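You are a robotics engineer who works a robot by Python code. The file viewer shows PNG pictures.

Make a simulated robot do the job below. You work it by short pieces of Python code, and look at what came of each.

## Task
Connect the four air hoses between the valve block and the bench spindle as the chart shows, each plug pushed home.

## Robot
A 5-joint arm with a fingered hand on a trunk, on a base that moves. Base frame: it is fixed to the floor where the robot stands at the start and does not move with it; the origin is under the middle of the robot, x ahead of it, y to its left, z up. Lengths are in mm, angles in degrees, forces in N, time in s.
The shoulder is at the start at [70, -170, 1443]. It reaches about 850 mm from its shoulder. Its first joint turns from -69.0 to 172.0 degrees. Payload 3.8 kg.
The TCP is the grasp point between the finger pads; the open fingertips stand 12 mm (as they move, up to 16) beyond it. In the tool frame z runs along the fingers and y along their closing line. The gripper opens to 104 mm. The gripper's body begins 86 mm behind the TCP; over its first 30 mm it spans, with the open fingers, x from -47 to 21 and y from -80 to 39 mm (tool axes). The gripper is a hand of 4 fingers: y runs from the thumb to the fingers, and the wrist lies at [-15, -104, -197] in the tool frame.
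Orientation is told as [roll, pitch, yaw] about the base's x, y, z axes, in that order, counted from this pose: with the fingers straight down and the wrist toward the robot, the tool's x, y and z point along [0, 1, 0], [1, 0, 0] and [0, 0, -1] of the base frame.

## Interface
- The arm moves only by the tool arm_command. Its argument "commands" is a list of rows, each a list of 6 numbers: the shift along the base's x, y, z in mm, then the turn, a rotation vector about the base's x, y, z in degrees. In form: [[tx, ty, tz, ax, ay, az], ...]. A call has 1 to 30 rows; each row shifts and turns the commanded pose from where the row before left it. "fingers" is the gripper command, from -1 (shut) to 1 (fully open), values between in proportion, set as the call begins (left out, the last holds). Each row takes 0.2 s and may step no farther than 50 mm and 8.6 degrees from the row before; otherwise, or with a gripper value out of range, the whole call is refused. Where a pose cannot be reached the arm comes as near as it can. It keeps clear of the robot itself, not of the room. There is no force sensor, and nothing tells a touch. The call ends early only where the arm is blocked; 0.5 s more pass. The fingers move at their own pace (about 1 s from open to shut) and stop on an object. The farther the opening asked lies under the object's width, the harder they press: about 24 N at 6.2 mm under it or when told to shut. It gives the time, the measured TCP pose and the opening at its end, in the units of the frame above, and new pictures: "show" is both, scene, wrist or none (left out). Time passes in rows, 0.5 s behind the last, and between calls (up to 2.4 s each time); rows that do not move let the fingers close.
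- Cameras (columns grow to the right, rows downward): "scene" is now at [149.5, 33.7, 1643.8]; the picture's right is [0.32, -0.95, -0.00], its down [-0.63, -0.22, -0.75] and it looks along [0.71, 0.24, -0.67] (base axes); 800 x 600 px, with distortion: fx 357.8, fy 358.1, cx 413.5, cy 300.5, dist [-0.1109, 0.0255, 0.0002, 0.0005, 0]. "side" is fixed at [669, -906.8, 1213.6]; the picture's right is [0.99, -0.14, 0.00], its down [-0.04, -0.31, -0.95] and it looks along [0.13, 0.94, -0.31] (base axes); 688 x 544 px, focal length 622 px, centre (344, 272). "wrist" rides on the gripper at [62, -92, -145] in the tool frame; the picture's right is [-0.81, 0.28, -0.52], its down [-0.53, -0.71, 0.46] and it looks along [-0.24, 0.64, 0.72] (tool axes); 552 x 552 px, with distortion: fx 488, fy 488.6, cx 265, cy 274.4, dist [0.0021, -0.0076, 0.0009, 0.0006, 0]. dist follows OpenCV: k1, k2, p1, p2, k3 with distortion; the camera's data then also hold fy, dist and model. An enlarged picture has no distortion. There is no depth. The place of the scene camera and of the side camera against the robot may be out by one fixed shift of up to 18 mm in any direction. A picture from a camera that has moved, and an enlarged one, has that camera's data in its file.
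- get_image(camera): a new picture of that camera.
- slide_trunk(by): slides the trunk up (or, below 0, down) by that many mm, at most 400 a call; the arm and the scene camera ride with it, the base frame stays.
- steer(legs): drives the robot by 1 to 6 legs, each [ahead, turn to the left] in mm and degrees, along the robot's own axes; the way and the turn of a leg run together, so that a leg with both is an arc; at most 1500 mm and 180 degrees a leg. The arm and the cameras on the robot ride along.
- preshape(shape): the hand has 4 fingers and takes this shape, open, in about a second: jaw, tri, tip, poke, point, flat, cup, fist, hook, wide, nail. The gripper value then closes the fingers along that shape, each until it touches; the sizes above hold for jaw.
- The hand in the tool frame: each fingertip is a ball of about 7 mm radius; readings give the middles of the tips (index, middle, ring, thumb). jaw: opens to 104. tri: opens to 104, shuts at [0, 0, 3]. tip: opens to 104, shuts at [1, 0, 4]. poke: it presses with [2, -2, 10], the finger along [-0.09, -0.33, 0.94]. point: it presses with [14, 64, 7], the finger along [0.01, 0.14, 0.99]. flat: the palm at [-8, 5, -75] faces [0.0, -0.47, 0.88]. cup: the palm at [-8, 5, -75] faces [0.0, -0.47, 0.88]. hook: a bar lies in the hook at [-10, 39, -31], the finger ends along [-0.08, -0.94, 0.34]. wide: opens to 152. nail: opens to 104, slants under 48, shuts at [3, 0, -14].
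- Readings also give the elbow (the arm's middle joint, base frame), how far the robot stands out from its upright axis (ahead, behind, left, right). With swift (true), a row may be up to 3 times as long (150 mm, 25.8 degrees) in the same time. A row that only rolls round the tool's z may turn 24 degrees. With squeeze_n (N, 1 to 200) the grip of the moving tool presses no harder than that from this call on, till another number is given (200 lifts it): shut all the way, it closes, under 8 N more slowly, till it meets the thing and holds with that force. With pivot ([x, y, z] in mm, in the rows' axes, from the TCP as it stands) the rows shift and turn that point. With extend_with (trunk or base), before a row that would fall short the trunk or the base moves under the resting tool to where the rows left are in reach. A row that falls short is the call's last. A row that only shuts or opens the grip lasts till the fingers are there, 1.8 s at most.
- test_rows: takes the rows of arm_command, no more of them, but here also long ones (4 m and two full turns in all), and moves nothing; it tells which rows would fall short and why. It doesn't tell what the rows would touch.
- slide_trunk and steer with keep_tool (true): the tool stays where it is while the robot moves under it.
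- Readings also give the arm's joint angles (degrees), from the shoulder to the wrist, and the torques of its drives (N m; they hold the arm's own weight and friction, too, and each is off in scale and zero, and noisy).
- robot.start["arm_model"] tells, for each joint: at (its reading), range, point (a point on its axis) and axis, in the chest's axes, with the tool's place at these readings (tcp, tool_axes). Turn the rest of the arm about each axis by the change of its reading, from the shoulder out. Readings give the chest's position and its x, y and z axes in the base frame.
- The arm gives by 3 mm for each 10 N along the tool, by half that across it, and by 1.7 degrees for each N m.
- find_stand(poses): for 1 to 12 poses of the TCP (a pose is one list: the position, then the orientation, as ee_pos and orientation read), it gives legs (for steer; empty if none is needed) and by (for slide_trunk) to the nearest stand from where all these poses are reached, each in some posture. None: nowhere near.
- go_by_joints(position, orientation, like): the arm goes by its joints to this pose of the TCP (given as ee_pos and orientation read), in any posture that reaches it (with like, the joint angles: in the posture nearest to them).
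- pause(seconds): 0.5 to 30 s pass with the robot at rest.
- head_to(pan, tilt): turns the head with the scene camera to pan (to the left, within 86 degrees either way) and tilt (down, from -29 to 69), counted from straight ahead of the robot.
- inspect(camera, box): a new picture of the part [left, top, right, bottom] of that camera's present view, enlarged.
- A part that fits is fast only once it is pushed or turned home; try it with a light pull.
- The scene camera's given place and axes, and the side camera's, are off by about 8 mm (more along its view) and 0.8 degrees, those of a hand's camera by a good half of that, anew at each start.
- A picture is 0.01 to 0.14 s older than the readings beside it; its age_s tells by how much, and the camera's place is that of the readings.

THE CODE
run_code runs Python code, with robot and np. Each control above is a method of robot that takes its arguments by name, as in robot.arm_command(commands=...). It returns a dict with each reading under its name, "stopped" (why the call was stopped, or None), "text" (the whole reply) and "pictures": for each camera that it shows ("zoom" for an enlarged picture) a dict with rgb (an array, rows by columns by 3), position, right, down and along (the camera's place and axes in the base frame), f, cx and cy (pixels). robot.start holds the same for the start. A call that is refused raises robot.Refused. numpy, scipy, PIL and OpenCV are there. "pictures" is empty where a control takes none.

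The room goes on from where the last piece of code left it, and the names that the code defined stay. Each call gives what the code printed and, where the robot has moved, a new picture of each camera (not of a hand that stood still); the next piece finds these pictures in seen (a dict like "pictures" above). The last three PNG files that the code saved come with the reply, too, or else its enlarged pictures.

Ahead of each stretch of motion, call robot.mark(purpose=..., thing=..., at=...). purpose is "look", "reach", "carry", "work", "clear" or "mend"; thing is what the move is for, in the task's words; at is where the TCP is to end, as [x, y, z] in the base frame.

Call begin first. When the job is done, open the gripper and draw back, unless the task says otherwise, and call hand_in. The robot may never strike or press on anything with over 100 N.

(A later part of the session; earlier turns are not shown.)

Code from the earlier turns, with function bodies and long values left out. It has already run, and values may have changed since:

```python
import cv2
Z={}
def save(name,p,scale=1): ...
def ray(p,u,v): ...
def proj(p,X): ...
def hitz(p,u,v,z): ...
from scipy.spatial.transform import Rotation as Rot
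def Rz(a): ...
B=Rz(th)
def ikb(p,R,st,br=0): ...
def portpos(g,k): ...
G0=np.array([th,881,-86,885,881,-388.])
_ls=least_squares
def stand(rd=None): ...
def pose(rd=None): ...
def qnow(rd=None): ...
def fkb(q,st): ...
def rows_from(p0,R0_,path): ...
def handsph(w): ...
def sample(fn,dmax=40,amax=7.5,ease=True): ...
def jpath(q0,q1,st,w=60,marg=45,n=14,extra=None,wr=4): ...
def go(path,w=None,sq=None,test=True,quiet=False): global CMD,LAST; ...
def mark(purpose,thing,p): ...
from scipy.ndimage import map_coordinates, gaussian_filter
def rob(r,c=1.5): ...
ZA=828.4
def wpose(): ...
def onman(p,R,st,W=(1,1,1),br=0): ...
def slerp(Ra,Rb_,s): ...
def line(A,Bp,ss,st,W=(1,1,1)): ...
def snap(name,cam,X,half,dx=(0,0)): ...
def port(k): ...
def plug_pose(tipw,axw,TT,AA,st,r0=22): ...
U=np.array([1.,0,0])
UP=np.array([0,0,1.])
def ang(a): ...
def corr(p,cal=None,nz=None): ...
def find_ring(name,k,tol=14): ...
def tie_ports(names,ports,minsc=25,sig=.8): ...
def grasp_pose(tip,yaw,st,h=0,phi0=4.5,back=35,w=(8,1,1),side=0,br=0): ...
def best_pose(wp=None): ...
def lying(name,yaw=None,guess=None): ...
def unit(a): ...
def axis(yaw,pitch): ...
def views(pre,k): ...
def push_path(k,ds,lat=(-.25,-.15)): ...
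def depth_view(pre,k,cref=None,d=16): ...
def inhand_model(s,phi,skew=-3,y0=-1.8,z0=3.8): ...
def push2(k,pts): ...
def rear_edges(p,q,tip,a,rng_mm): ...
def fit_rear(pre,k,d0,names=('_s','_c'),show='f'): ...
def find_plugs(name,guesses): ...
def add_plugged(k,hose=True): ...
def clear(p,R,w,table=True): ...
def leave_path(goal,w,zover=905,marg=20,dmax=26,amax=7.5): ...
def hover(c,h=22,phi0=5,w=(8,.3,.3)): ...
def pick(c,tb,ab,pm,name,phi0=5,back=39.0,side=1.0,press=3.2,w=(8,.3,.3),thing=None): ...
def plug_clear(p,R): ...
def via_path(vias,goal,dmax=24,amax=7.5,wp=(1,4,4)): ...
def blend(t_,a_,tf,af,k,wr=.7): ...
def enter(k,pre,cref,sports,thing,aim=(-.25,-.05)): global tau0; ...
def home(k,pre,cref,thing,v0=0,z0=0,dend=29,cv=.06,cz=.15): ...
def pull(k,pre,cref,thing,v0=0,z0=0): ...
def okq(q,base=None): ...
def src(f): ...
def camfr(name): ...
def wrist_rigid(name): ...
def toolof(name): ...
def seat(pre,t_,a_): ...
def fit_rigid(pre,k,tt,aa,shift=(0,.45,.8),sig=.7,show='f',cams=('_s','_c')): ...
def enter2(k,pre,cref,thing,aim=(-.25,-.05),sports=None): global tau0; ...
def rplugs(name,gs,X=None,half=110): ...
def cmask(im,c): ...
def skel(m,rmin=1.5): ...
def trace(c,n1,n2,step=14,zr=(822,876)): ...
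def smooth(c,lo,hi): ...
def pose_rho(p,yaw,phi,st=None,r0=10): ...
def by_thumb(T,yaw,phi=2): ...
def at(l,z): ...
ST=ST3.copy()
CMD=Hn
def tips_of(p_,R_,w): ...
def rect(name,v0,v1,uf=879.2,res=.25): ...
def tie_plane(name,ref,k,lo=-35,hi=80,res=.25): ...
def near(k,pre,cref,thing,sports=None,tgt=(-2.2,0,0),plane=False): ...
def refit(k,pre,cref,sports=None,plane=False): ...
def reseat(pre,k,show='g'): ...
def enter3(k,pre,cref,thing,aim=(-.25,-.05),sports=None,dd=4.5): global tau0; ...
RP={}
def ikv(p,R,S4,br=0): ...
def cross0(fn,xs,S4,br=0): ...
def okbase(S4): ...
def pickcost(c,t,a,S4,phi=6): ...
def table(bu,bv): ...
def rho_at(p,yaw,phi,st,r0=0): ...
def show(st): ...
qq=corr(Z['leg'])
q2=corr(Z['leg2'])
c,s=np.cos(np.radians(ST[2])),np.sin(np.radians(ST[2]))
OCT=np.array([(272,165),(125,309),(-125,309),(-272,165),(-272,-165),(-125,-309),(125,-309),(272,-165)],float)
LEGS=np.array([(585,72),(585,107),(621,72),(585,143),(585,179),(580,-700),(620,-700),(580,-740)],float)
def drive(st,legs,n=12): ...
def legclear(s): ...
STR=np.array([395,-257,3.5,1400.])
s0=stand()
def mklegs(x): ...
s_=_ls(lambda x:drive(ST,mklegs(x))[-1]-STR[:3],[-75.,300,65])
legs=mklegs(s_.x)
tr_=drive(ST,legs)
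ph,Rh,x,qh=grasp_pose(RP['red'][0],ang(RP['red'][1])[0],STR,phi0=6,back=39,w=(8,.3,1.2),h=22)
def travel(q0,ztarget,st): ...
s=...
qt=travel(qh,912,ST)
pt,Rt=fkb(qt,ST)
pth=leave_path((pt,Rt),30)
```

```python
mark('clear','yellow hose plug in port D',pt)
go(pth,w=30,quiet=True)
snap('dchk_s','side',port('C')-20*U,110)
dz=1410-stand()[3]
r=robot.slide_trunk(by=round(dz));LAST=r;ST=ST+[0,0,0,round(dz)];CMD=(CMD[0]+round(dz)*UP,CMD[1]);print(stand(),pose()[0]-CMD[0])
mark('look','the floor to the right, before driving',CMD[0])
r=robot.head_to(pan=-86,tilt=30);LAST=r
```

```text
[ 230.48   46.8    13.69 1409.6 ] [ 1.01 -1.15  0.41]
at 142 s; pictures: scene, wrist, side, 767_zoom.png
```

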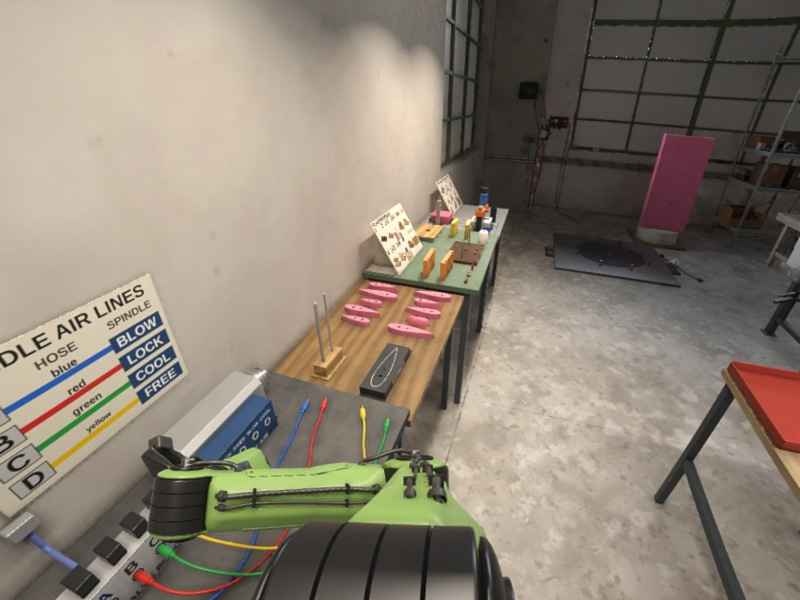

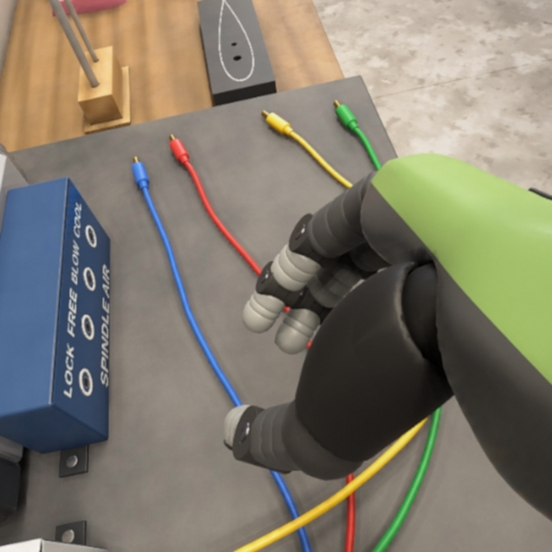

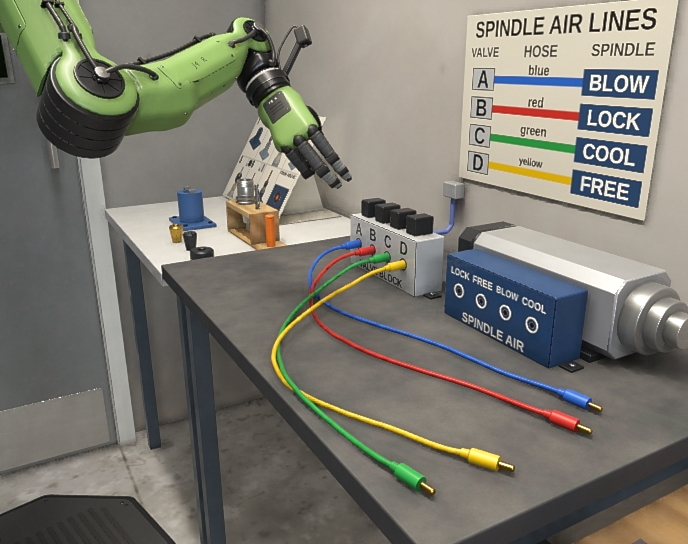

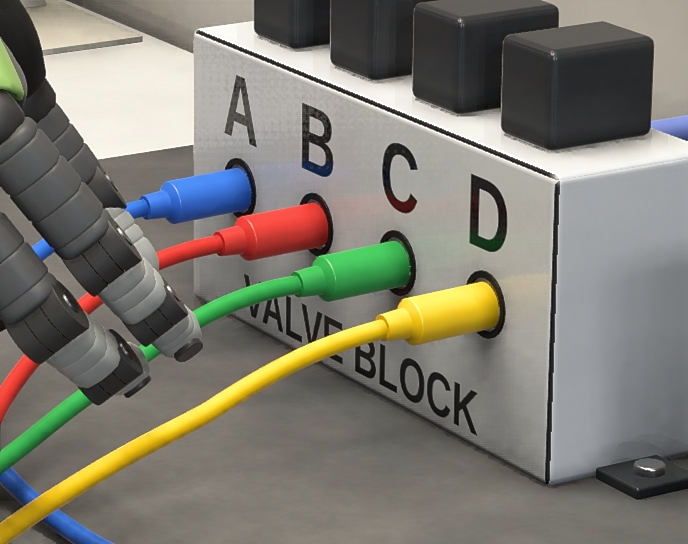

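```python
p=dict(seen['scene']);p['cam']='scene';qq=corr(p)
for nm,uv,zs in[('corner',(722,372),(720,800,900)),('tray',(730,362),(760,840,940)),('edge',(799,500),(720,800,900)),('foot',(658,500),(0,)),('foot2',(735,598),(0,)),('rod base',(328,362),(760,800)),('rodtop',(326,293),(1000,1050,1100))]:
    print(nm,[np.round(B.T@hitz(qq,*uv,z_)) for z_ in zs])
w=dict(seen['wrist']);w['cam']='wrist';qw=corr(w)
def tri2(q1,u1,q2,u2):
    o1,d1=ray(q1,*u1);o2,d2=ray(q2,*u2);t=np.linalg.lstsq(np.c_[d1,-d2],o2-o1,rcond=None)[0];return B.T@(o1+d1*t[0]+o2+d2*t[1])/2,np.linalg.norm(o1+d1*t[0]-o2-d2*t[1])
print(tri2(qq,(323,361),qw,(96,85)),tri2(qq,(332,351),qw,(96,60)))
s_=_ls(lambda x:drive(stand(),mklegs(x))[-1]-STR[:3],[-75.,300,65]);legs=mklegs(s_.x);tr_=drive(stand(),legs)
Hs=handsph(30)
for s in tr_[9::3]:
    p_,R_=fkb(qt,np.r_[s,1410]);X=p_+Hs[:,:3]@R_.T;el=np.array(LAST['elbow']);e_=Rz(s[2]-ST[2])@(B.T@el-np.r_[ST[:2],0])+np.r_[s[:2],0]
    print(np.round(s),'hand',np.round(p_),'cam',np.round(X[-1]),'elbow',np.round(e_))
```

```text
corner [array([ -550., -1389.,   720.]), array([ -473., -1271.,   800.]), array([ -378., -1123.,   900.])]
tray [array([ -571., -1409.,   760.]), array([ -489., -1284.,   840.]), array([ -386., -1127.,   940.])]
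edge [array([-547., -841.,  720.]), array([-471., -771.,  800.]), array([-376., -685.,  900.])]
foot [array([ -536., -1272.,     0.])]
foot2 [array([-741., -914.,    0.])]
rod base [array([ 929., -927.,  760.]), array([ 900., -887.,  800.])]
rodtop [array([  957., -1017.,  1000.]), array([ 905., -940., 1050.]), array([ 853., -863., 1100.])]
(array([ 907.26, -869.12,  814.25]), np.float64(3.6819856602953847)) (array([ 909.12, -934.08,  810.99]), np.float64(1.0158343749572323))
[213.  52. -46.] hand [ 168. -547. 1048.] cam [ 221. -501. 1220.] elbow [ -19. -275. 1154.]
[209.  57. -65.] hand [ -36. -492. 1048.] cam [  30. -466. 1220.] elbow [-120. -172. 1154.]
[242. -13. -65.] hand [  -4. -562. 1048.] cam [  62. -536. 1220.] elbow [ -88. -242. 1154.]
[274. -83. -65.] hand [  29. -632. 1048.] cam [  95. -606. 1220.] elbow [ -55. -312. 1154.]
[ 306. -153.  -65.] hand [  61. -702. 1048.] cam [ 127. -676. 1220.] elbow [ -23. -382. 1154.]
[ 338. -223.  -65.] hand [  93. -772. 1048.] cam [ 159. -746. 1220.] elbow [   9. -452. 1154.]
[ 348. -238.  -48.] hand [ 276. -835. 1048.] cam [ 331. -790. 1220.] elbow [ 101. -554. 1154.]
[ 361. -249.  -31.] hand [ 469. -840. 1048.] cam [ 509. -782. 1220.] elbow [ 219. -624. 1154.]
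[ 378. -255.  -14.] hand [ 655. -789. 1048.] cam [ 676. -721. 1220.] elbow [ 353. -656. 1154.]
[ 395. -257.    4.] hand [ 818. -684. 1048.] cam [ 818. -613. 1220.] elbow [ 489. -647. 1154.]
at 142 s; pictures: none, as the robot has not moved
```

```python
mark('reach','red hose plug at the spindle side',ph)
robot.head_to(pan=0,tilt=69)
legs=[[round(float(a)),round(float(b),1)] for a,b in legs];print(legs)
r=robot.steer(legs=legs);LAST=r;print(r['text']);print(stand())
```

```text
[[-25, -79.0], [309, 0.0], [70, 68.8]]
time_s: 153.2
ee_pos: [1012.5, -343.9, 1051.1]
orientation: [37.0, 11.5, -103.5]
width: 31.6
shape: tri
fingertips: [[9.3, 21.2, 4.0], [-8.2, 21.8, 4.4], [-24.9, -7.5, -55.4], [-0.8, -24.6, 3.0]]
joint angles: [-6.0, 42.0, 0.0, 121.1, 0.0, -111.4, 150.2]
joint torques: [6.09, 8.77, -0.35, 4.47, 0.14, 0.1, -0.03]
elbow: [694.4, -426.0, 1154.9]
trunk travel left (down, up): [-862.0, 78.0]
robot x, y, heading: [463.7, -96.1, 24.7]
stands out: [425.0, 272.0, 309.0, 496.0]
chest position: [462.4, -94.8, 1409.8]
chest axes: [[0.9092, 0.4164, 0.0003], [-0.4164, 0.9092, 0.0003], [-0.0002, -0.0004, 1.0]]
head pan, tilt: [0.1, 68.8]
[ 395.49 -257.65    3.11 1409.8 ]
at 153 s; pictures: scene, wrist, side
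```

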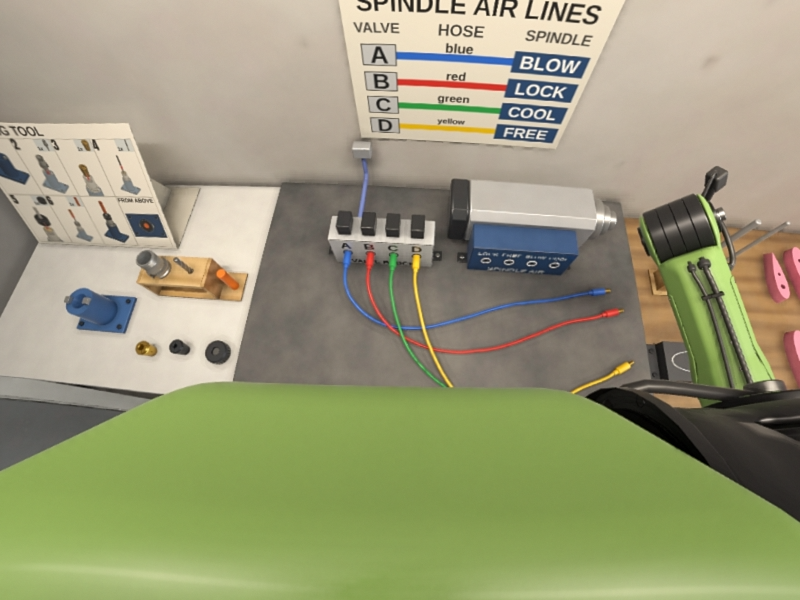

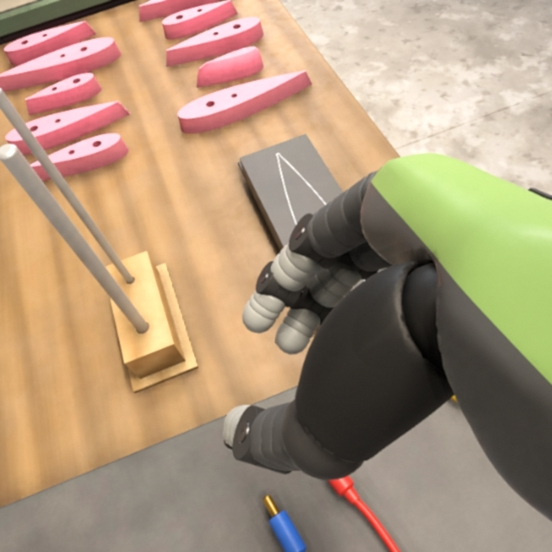

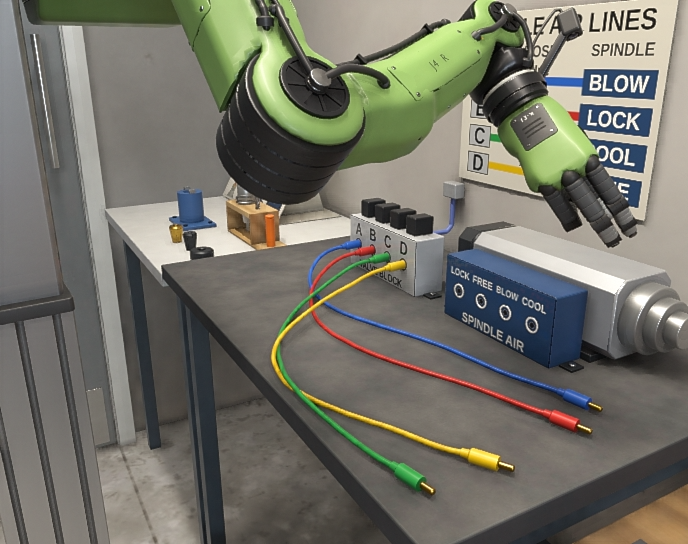

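```python
ST=stand();ST[3]=1410;CMD=fkb(qt,ST);pb,Rb_=best_pose();print('off',pb-CMD[0],Rot.from_matrix(Rb_@CMD[1].T).as_rotvec(degrees=True),qnow()-qt)
SP=['LOCK','FREE','BLOW','COOL']
for k in SP:
    snap('ref_'+k+'_c','scene',port(k)-20*U,40);tie_ports(['ref_'+k+'_c'],[k],minsc=40)
    snap('ref_'+k+'_s','side',port(k)-20*U,40);tie_ports(['ref_'+k+'_s'],[k],minsc=40)
save('d',np.hstack([Z['ref_FREE_c']['rgb'][28:572],Z['ref_FREE_s']['rgb']]))
SCD=Z['ref_COOL_c']['dpos'].copy()
snap('rr0','scene',RP['red'][0]-25*RP['red'][1],60);find_plugs('rr0',{c:(RP[c][0],ang(RP[c][1])[0]) for c in('red','blue')})
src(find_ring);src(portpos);print(G0)
```

```text
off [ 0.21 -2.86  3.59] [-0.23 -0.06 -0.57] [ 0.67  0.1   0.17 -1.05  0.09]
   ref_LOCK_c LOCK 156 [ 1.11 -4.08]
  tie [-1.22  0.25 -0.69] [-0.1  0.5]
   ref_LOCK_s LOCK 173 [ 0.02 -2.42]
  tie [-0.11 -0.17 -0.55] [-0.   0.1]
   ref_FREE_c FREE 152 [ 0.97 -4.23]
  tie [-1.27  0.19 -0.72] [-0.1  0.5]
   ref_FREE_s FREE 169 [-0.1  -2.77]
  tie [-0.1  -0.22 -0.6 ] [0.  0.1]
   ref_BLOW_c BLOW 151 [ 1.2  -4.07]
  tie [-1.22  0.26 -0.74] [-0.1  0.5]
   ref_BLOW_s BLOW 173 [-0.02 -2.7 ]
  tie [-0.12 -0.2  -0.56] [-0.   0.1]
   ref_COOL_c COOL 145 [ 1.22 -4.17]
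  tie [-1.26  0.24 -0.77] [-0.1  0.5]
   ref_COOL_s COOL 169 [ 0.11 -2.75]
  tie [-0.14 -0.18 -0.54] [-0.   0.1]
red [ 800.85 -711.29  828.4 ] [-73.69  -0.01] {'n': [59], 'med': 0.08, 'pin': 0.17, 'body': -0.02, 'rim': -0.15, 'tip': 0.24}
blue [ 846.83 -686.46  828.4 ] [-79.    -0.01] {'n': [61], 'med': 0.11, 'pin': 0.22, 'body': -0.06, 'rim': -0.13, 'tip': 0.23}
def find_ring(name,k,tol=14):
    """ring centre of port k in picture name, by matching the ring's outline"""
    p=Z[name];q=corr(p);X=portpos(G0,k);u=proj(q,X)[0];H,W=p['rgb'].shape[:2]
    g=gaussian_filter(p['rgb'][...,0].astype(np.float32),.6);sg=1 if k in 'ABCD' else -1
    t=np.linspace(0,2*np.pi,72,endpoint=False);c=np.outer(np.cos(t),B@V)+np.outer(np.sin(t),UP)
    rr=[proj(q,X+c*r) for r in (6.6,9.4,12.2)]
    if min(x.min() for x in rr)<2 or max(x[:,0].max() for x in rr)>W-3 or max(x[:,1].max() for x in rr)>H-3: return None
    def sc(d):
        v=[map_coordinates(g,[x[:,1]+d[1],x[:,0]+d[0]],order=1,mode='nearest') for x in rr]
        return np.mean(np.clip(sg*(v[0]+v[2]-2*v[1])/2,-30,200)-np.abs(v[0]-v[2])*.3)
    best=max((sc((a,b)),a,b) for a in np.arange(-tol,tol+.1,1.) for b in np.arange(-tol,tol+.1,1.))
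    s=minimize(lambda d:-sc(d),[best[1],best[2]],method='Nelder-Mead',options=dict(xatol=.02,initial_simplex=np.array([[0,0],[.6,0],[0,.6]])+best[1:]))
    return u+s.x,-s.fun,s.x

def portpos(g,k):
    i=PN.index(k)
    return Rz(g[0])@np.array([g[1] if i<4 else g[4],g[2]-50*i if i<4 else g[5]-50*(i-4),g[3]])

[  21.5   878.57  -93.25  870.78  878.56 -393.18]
at 153 s; pictures: d.png
```

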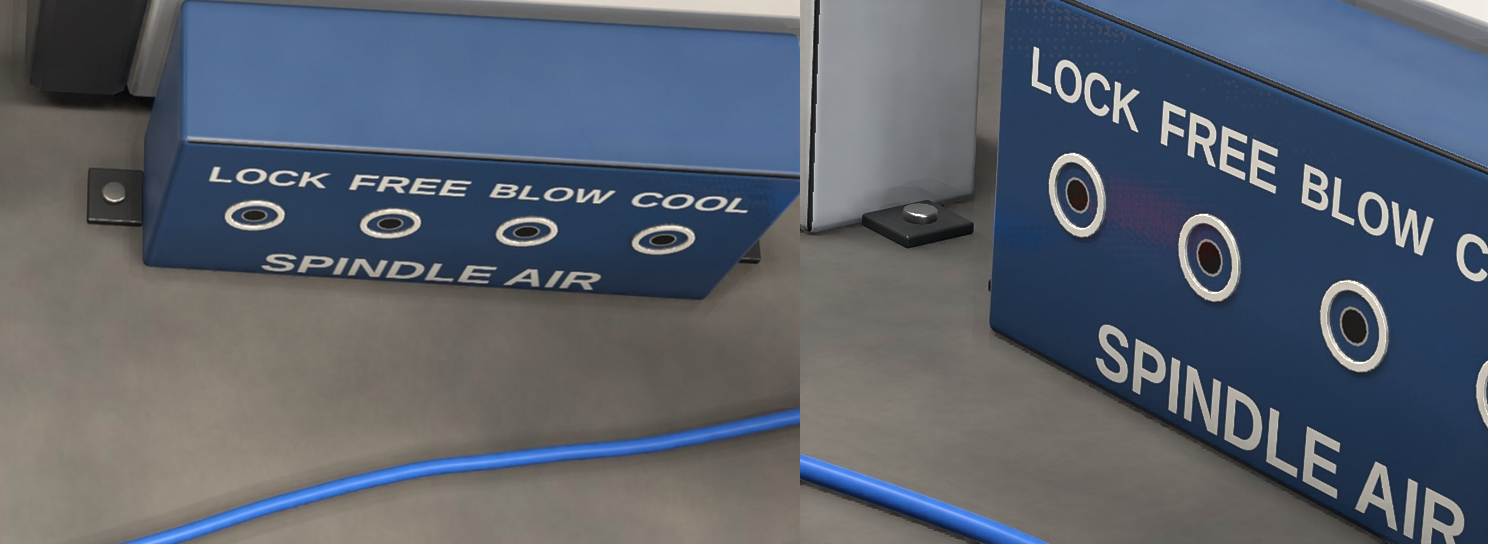

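```python
def portimg(name,k,h=14,res=.1):
    X=port(k);a=np.arange(-h,h,res);VV,ZZ=np.meshgrid(X[1]-a,X[2]-a);P=np.stack([np.full(VV.size,X[0]),VV.ravel(),ZZ.ravel()],1)@B.T
    uv=proj(corr(Z[name]),P).reshape(*VV.shape,2).astype(np.float32);im=cv2.remap(Z[name]['rgb'],uv[...,0],uv[...,1],cv2.INTER_CUBIC)
    im=np.clip((im/255.)**.6*255,0,255).astype(np.uint8).copy();c=int(h/res)
    for r_ in(3.85,8.0,10.8):
        for t in np.linspace(0,2*np.pi,24,endpoint=False): cv2.circle(im,(int(round((c+r_/res*np.cos(t))*8)),int(round((c+r_/res*np.sin(t))*8))),8,(255,255,0),-1,cv2.LINE_AA,3)
    return im
save('d',np.vstack([np.hstack([portimg('d2_s','D')]+[portimg('ref_'+k+'_s',k) for k in SP]),np.hstack([portimg('d1_c','D')]+[portimg('ref_'+k+'_c',k) for k in SP])]))
```

```text
at 153 s; pictures: d.png
```

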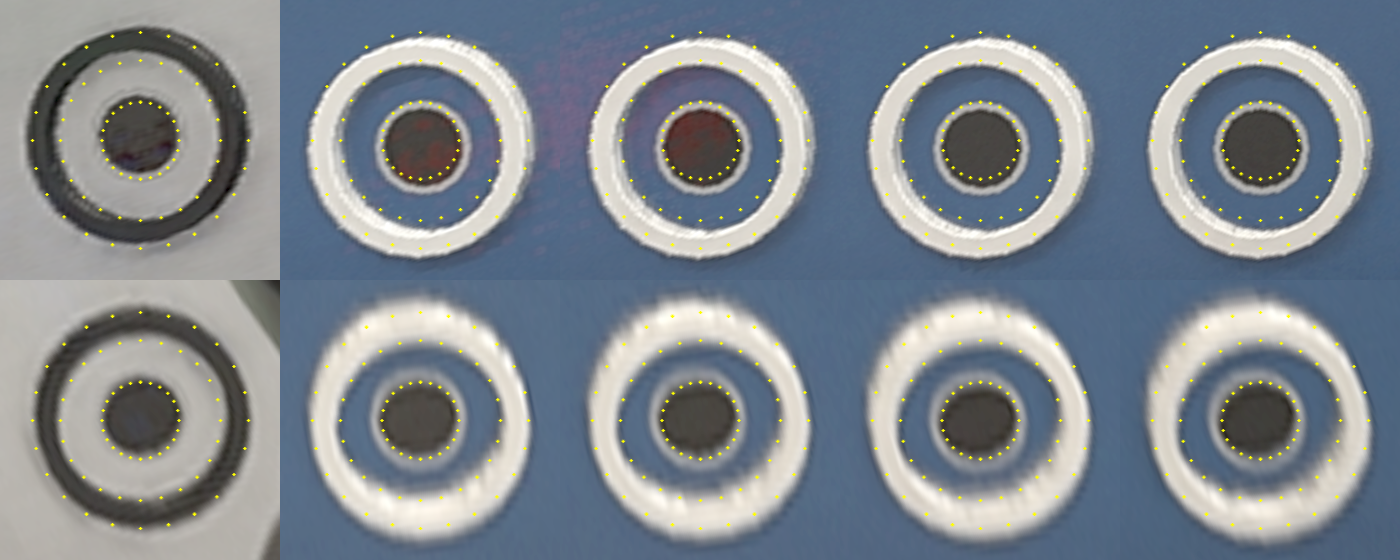

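```python
def hole_off(name,k):
    X=port(k);q=corr(Z[name]);g=cv2.cvtColor(Z[name]['rgb'],cv2.COLOR_RGB2GRAY).astype(np.float32);t=np.linspace(0,2*np.pi,48,endpoint=False);rs=np.arange(2.2,5.2,.05);c=np.zeros(2)
    for it in range(3):
        P=X+np.r_[0,c]+rs[None,:,None]*np.stack([0*t,np.cos(t),np.sin(t)],1)[:,None,:];uv=proj(q,P.reshape(-1,3)@B.T)
        v=map_coordinates(g,[uv[:,1],uv[:,0]],order=3).reshape(len(t),len(rs));d=gaussian_filter(np.gradient(v,axis=1),(0,3));r_=rs[d.argmax(1)]
        A_=np.c_[np.ones(len(t)),np.cos(t),np.sin(t),np.cos(2*t),np.sin(2*t)];s=_ls(lambda x:rob((A_@(x-1)-r_)/.15),np.r_[4.8,1,1,1,1]);x=s.x-1;c=c+x[1:3]
    return c,x[0]
def tie_hole(name,k,verbose=True):
    Z[name]['dpos']=Z[name].get('dpos',np.zeros(3))
    for it in range(2):
        c,r_=hole_off(name,k);sh=B@np.r_[0,c];d=unit(B@port(k)-corr(Z[name])['position']);Z[name]['dpos']=Z[name]['dpos']-(sh-d*(sh@d))
    if verbose: print('  hole',name,B.T@Z[name]['dpos'],'r',round(r_,2),'left',c)
Z['tmp']=dict(Z['d2_s']);tie_hole('tmp','D');Z['tmp']=dict(Z['d1_c']);print(B.T@Z['tmp']['dpos']);tie_hole('tmp','D')
for k in SP: tie_hole('ref_'+k+'_s',k)
for k in SP: tie_hole('ref_'+k+'_c',k)
save('d',np.vstack([np.hstack([portimg('ref_'+k+'_s',k) for k in SP]),np.hstack([portimg('ref_'+k+'_c',k) for k in SP])]))
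SDP=np.mean([Z['ref_'+k+'_s']['dpos'] for k in SP],0);SCD=Z['ref_COOL_c']['dpos'].copy()
RP.update(rplugs('rp_red',{'red':(RP['red'][0][:2],-73.8)},half=50));o=find_plugs('rr0',{c:(RP[c][0],ang(RP[c][1])[0]) for c in('red','blue')})
```

```text
hole tmp [-0.05  0.04  0.02] r 3.94 left [-0.  0.]
[-0.53 -0.34 -0.26]
  hole tmp [-0.66 -0.09 -0.48] r 3.99 left [0. 0.]
  hole ref_LOCK_s [-0.09  0.13  0.13] r 3.98 left [-0.  0.]
  hole ref_FREE_s [-0.04  0.1   0.12] r 3.98 left [ 0. -0.]
  hole ref_BLOW_s [0.04 0.05 0.16] r 3.99 left [0.   0.01]
  hole ref_COOL_s [0.02 0.07 0.14] r 3.99 left [0. 0.]
  hole ref_LOCK_c [-1.29  0.05 -0.7 ] r 3.85 left [-0. -0.]
  hole ref_FREE_c [-1.36 -0.04 -0.71] r 3.87 left [0.   0.01]
  hole ref_BLOW_c [-1.22  0.   -0.65] r 3.83 left [0. 0.]
  hole ref_COOL_c [-1.33 -0.05 -0.68] r 3.85 left [-0.01 -0.  ]
red [ 801.18 -711.51  828.4 ] [-73.88   0.  ] {'n': [67], 'med': 0.07, 'pin': 0.09, 'body': -0.07, 'rim': -0.06, 'tip': 0.23}
red [ 800.81 -711.64  828.4 ] [-73.68  -0.01] {'n': [59], 'med': 0.08, 'pin': 0.17, 'body': -0.02, 'rim': -0.15, 'tip': 0.24}
blue [ 846.79 -686.77  828.4 ] [-79.    -0.01] {'n': [61], 'med': 0.11, 'pin': 0.22, 'body': -0.06, 'rim': -0.13, 'tip': 0.21}
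at 153 s; pictures: d.png, f.png
```

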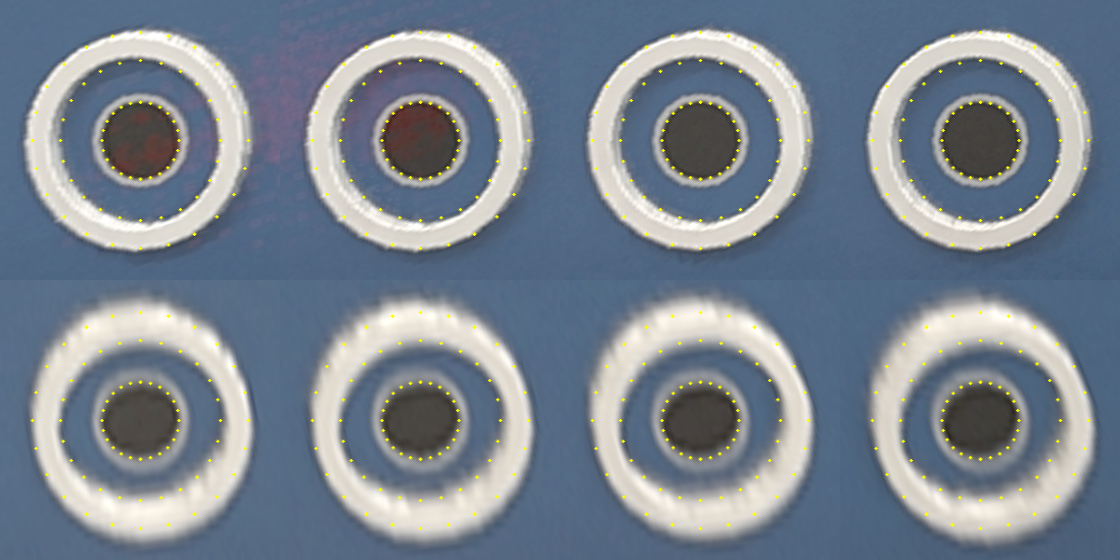

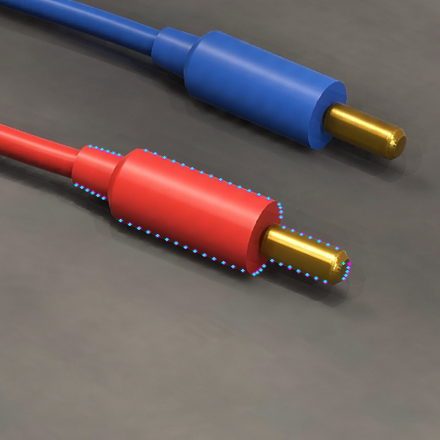

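```python
pb,Rb_=best_pose();pq,Rq=fkb(qnow(),ST);print(pb-pq,Rot.from_matrix(Rb_@Rq.T).as_rotvec(degrees=True))
OFFP=np.array([0,-.8,1.2]);p_=pb-OFFP;CMD=(p_,onman(p_,slerp(Rb_,Rq,.7),ST));print(Rot.from_matrix(CMD[1]@Rb_.T).as_rotvec(degrees=True))
RP['red']=(np.array([801.0,-711.55,ZA]),axis(-73.8,0));LP=RP
def hover2(c,h=20,phi0=6.5,w=(8,.3,1.0),back=38.8):
    pg,Rg,x,q_=grasp_pose(RP[c][0],ang(RP[c][1])[0],ST,phi0=phi0,back=back,w=w,h=h,side=1.2);print(c,pg,x,q_,'clear',round(clear(pg,Rg,30,table=False)))
    p0,R0,x,q_=grasp_pose(RP[c][0],ang(RP[c][1])[0],ST,phi0=phi0,back=back,w=w,side=1.2);print('  grasp',p0,x,q_,'clear',round(clear(p0,R0,30,table=False)))
    return (pg-OFFP,onman(pg-OFFP,Rg,ST))
H=hover2('red')
qa=ikb(*CMD,ST)[0];qg=ikb(*H,ST)[0]
Qf=jpath(qa,qg,ST,w=30,marg=22)
pth=sample(lambda s:fkb(Qf(s),ST),dmax=32,amax=7.5);pth[-1]=H
for p_,R_ in pth: print(p_,round(clear(p_,R_,30)),ikb(p_,R_,ST)[0])
print(robot.test_rows(commands=rows_from(*CMD,pth))['text'])
```

```text
[-0.48 -2.03 -0.85] [-0.08  0.02  0.08]
[ 0.03 -0.01 -0.06]
red [ 788.89 -674.22  853.07] [ 2.95  6.51 -0.11] [  18.02   23.57   59.62 -110.2   152.16] clear 34
  grasp [ 788.9  -674.21  833.09] [ 0.38  6.5  -0.01] [  20.47   22.7    51.89 -105.6   154.3 ] clear 23
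[ 816.27 -690.62 1035.68] 60 [  -5.99   40.77  118.37 -109.68  150.53]
[ 815.89 -691.71 1006.5 ] 60 [  -4.91   38.01  113.1  -107.97  150.68]
[ 814.34 -692.17  977.33] 61 [  -3.12   35.22  107.18 -107.04  150.73]
[ 811.92 -691.69  948.23] 63 [  -0.54   32.45  100.33 -106.84  150.74]
[ 808.62 -689.84  919.38] 68 [   2.95   29.76   92.17 -107.26  150.8 ]
[ 804.54 -686.59  894.18] 56 [   6.99   27.44   83.28 -108.03  150.99]
[ 799.49 -682.17  873.83] 37 [  11.29   25.58   74.03 -108.88  151.35]
[ 792.99 -676.73  858.1 ] 24 [  15.76   24.09   64.39 -109.65  151.89]
[ 788.89 -673.42  851.87] 18 [  18.03   23.47   59.43 -110.    152.24]
every row is in reach
fingertips at the last pose, as now bent (base frame): [[971.0, -359.0, 850.0], [960.0, -346.0, 848.0], [967.0, -309.0, 905.0], [1000.0, -322.0, 850.0]]
at 153 s; pictures: scene, wrist, side
```

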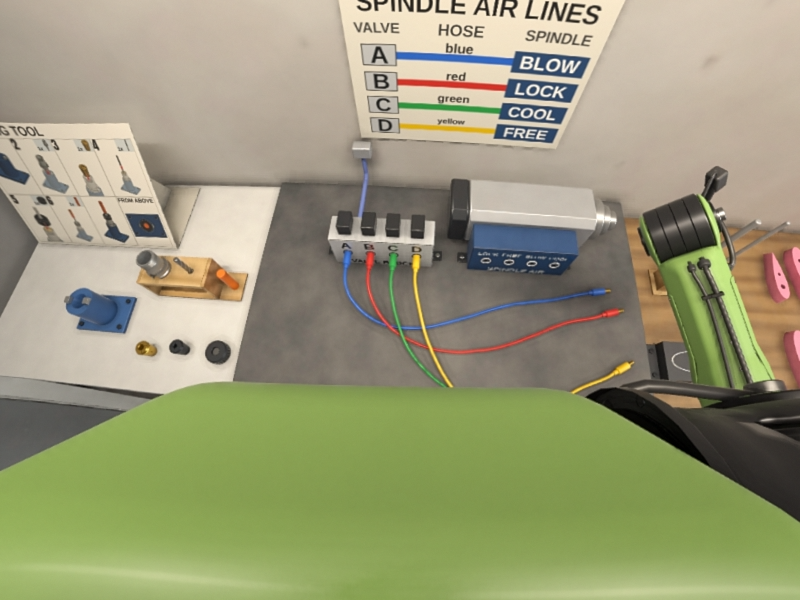

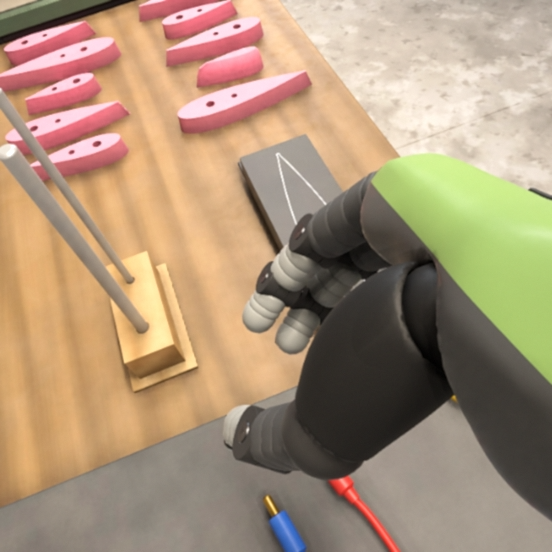

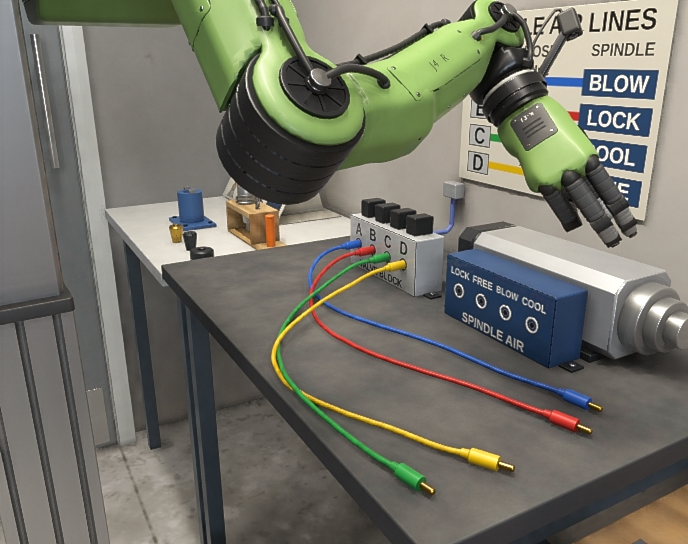

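```python
TT=np.array([39.8,-3.8,7.6]);AA=unit(np.array([.99,-.04,.09]))
tests=[]
for d in(-16,0,16,30):
    p_,R_,r0,q_=plug_pose(port('LOCK')+[d,0,0],U,TT,AA,ST,33);tests.append((p_,R_));print(d,round(r0,1),q_,round(clear(p_,R_,10)))
qL=ikb(*tests[0],ST)[0]
tp=[fkb(qg+(qL-qg)*s,ST) for s in np.linspace(0,1,14)[1:]]
t_=robot.test_rows(commands=rows_from(*CMD,pth+tp+tests[1:]))['text'];print(t_)
if 'every row' in t_:
    mark('reach','red hose plug at the spindle side',H[0]-20*UP)
    go(pth,w=30)
    snap('R1','wrist',RP['red'][0]-22*RP['red'][1],42)
    tb2,ab,pm,Rm_=lying('R1',guess=RP['red'])
```

```text
-16 34.7 [  0.82   2.76  99.55 -97.74  98.05] 34
0 34.6 [  3.51   2.77  96.46 -97.34  97.91] 23
16 34.6 [  6.21   2.78  93.2  -96.78  97.78] 7
30 34.6 [  8.59   2.79  90.21 -96.16  97.67] -7
every row is in reach
fingertips at the last pose, as now bent (base frame): [[968.0, -64.0, 859.0], [952.0, -69.0, 858.0], [935.0, -84.0, 922.0], [947.0, -31.0, 885.0]]
t 155.5 pos [ 790.35 -674.66  851.9 ] err [ 1.46 -1.24  0.03] rot err [0.17 0.   0.08] w 31.6
  tips [[9.3, 21.2, 4.0], [-8.2, 21.8, 4.4], [-24.9, -7.5, -55.4], [-0.8, -24.6, 3.0]] q [  18.1   23.4   59.7 -110.3  152.2] tau [10.94  6.84  4.54 -0.55  0.01] st [ 395.53 -257.56    3.1  1409.8 ]
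plug [ 803.03 -711.95  828.4 ] [-73.37   0.  ] {'n': [59], 'med': 0.09, 'pin': 0.15, 'body': -0.05, 'rim': -0.09, 'tip': 0.18}
hand [ 790.45 -674.4   851.9 ] off [ 1.56 -0.99  0.03] | in hand: skew 2.6 at x=0 [ 0.   -1.2  23.64] s 37.0
at 155 s; pictures: scene, wrist, side, f.png
```

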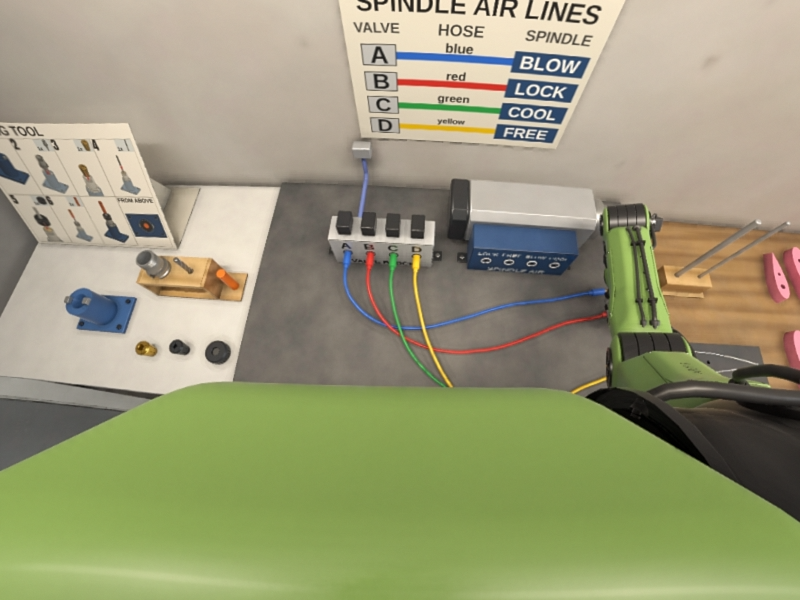

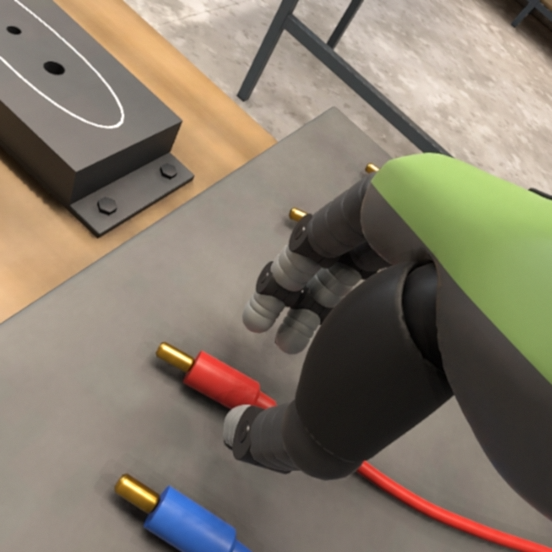

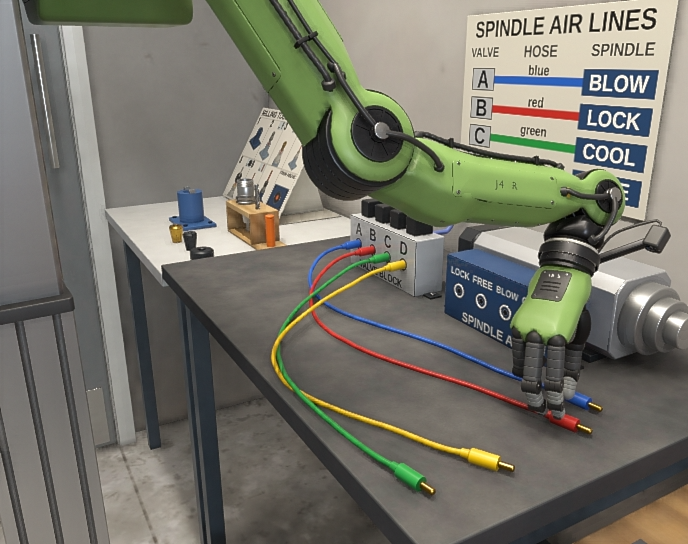

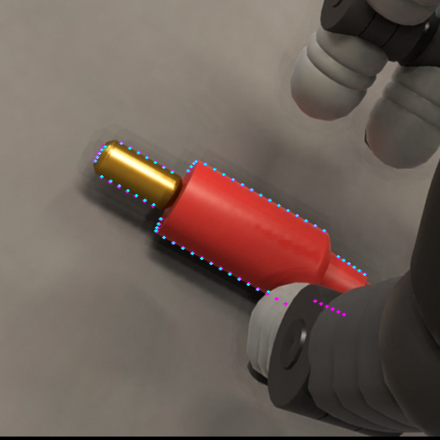

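```python
def pick2(c,tb,ab,off,name,phi0=6.5,back=38.6,side=1.2,press=3.2,w=(8,.3,1.),sq=9,thing=None):
    off=np.array(off,float)
    pg,Rg,x,q_=grasp_pose(tb,ang(ab)[0],ST,phi0=phi0,back=back,w=w,side=side);print('grasp',pg,x,q_)
    p1=pg-off;G=(p1,onman(p1,Rg,ST));p2=p1-press*UP
    mark('reach',thing or c+' hose plug at the spindle side',pg)
    go(line(CMD,G,[.35,.8,1],ST),quiet=True)
    go([(p2,onman(p2,Rg,ST))]*4,w=0,sq=sq)
    snap(name,'wrist',CMD[0]+CMD[1]@np.array([16,0,8]),38)
    pm,Rm_=best_pose();t0=pm+Rm_@np.array([back,-3,8])
    return lying(name,guess=(t0,unit(Rm_[:,0]*[1,1,0])))
tb,ab,pm,Rm_=pick2('red',np.array([802.8,-711.9,ZA]),axis(-73.5,0),[1.5,-1.0,.3],'R2')
```

```text
grasp [ 790.57 -674.82  833.09] [-0.25  6.5   0.01] [  21.04   22.7    50.99 -105.33  154.44]
t 157.6 pos [ 788.12 -674.31  833.1 ] err [-0.95 -0.5   3.51] rot err [-0.11  0.24 -0.12] w 9.6
  tips [[9.2, 9.7, 4.0], [-9.7, 9.1, 3.5], [-24.9, -7.5, -55.4], [0.5, -17.9, 3.0]] q [  20.9   22.5   51.3 -105.8  154.7] tau [10.63  4.93  4.63  0.47 -0.12] st [ 394.57 -258.36    3.1  1409.6 ]
plug [ 803.73 -711.52  828.4 ] [-71.05   0.  ] {'n': [55], 'med': 0.11, 'pin': 0.12, 'body': -0.08, 'rim': -0.11, 'tip': 0.26}
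hand [ 788.62 -673.89  832.54] off [-0.45 -0.07  2.94] | in hand: skew -2.8 at x=0 [ 0.   -2.1   4.16] s 39.9
at 158 s; pictures: scene, wrist, side, f.png
```

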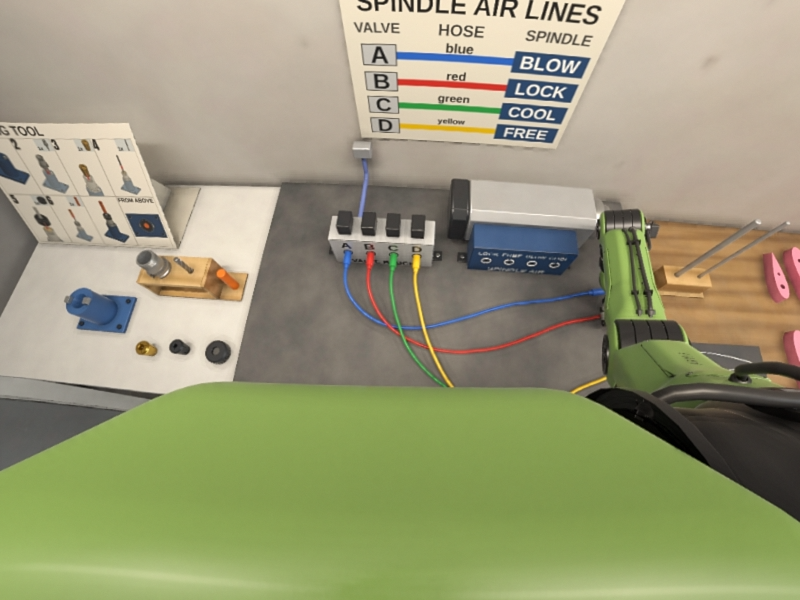

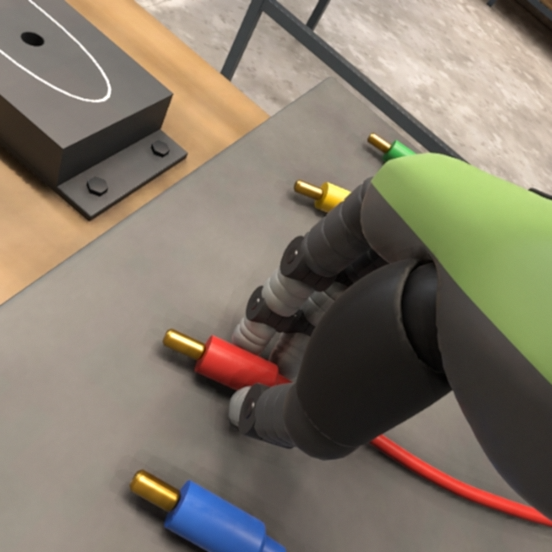

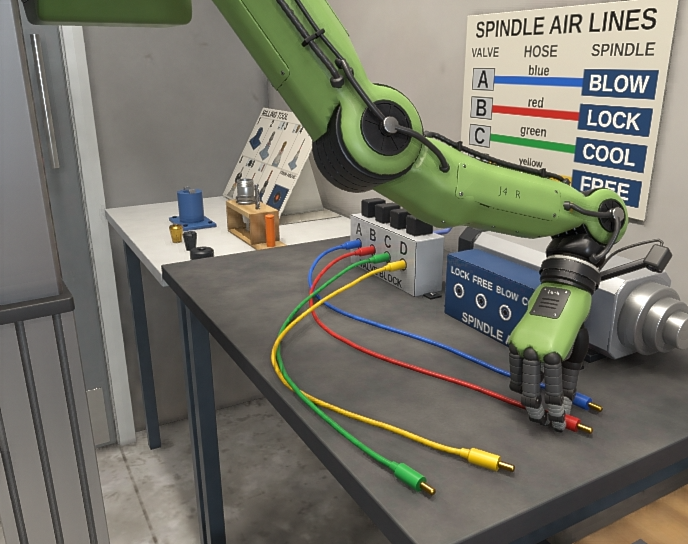

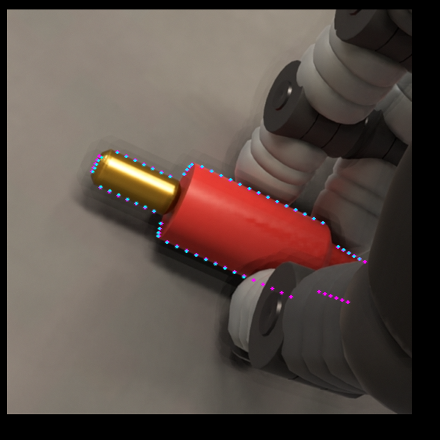

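```python
TT=np.array([40.0,-3.8,7.9]);AA=unit(np.array([.99,-.05,.095]))
OFF=np.array([-1.0,-1.0,0])
pp,Rp,rho,qp=plug_pose(port('LOCK')-16*U-OFF,U,TT,AA,ST,33);print(pp,rho,qp)
c0=CMD[0].copy()
path=via_path([(c0+[0,2,12],-70),(c0+[1,22,42],-60),((798,-575,896),-27),((812,-480,898),-7),((820,-420,885),-1)],(pp,Rp),dmax=27)
print(robot.test_rows(commands=rows_from(*CMD,path))['text'])
```

```text
[ 822.85 -395.93  873.09] 34.856498147102926 [  0.97   2.6   99.44 -97.9   98.67]
[ 789.21 -671.8   842.62] [-69.9    0.04] 10 80 [  20.49   22.86   53.68 -108.3   153.02]
[ 789.76 -659.78  864.41] [-63.97  -0.01] 31 94 [  15.33   23.15   67.14 -113.25  149.43]
[ 790.64 -645.98  875.46] [-57.26  -0.01] 41 100 [  11.07   23.08   76.92 -114.28  145.36]
[ 791.84 -632.07  882.51] [-50.53  -0.01] 48 91 [   7.7    22.86   84.22 -113.77  140.99]
[ 793.31 -617.62  888.03] [-43.71  -0.01] 53 78 [   4.95   22.5    90.03 -112.63  136.28]
[ 795.05 -601.94  892.37] [-36.83   0.  ] 57 64 [   2.71   21.94   94.75 -111.14  131.23]
[ 797.15 -583.9   895.4 ] [-29.94   0.01] 59 48 [   0.93   21.     98.57 -109.44  125.93]
[ 800.03 -560.92  896.61] [-23.18   0.02] 60 39 [  -0.35   19.36  101.54 -107.58  120.46]
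[ 803.85 -534.96  897.37] [-16.87   0.02] 60 34 [  -0.97   17.17  103.6  -105.98  114.97]
[ 807.9  -508.96  897.85] [-11.62   0.02] 56 29 [  -0.99   14.71  104.76 -104.86  110.12]
[ 811.79 -482.93  898.04] [-7.45  0.03] 51 25 [  -0.66   12.08  105.25 -104.11  106.08]
[ 815.36 -457.03  895.48] [-4.23  0.03] 47 21 [  -0.19    9.3   104.81 -103.11  102.89]
[ 818.7  -431.81  888.77] [-1.81  0.03] 43 18 [   0.3     6.52  103.25 -101.42  100.47]
[ 821.72 -407.39  879.56] [-0.38  0.03] 40 15 [  0.78   3.84 100.97 -99.3   99.04]
[ 822.85 -395.93  873.09] [0. 0.] 34 14 [  0.97   2.6   99.44 -97.9   98.67]
every row is in reach
fingertips at the last pose, as now bent (base frame): [[922.0, -70.0, 866.0], [905.0, -74.0, 866.0], [892.0, -99.0, 922.0], [907.0, -52.0, 882.0]]
at 158 s; pictures: scene, wrist, side
```

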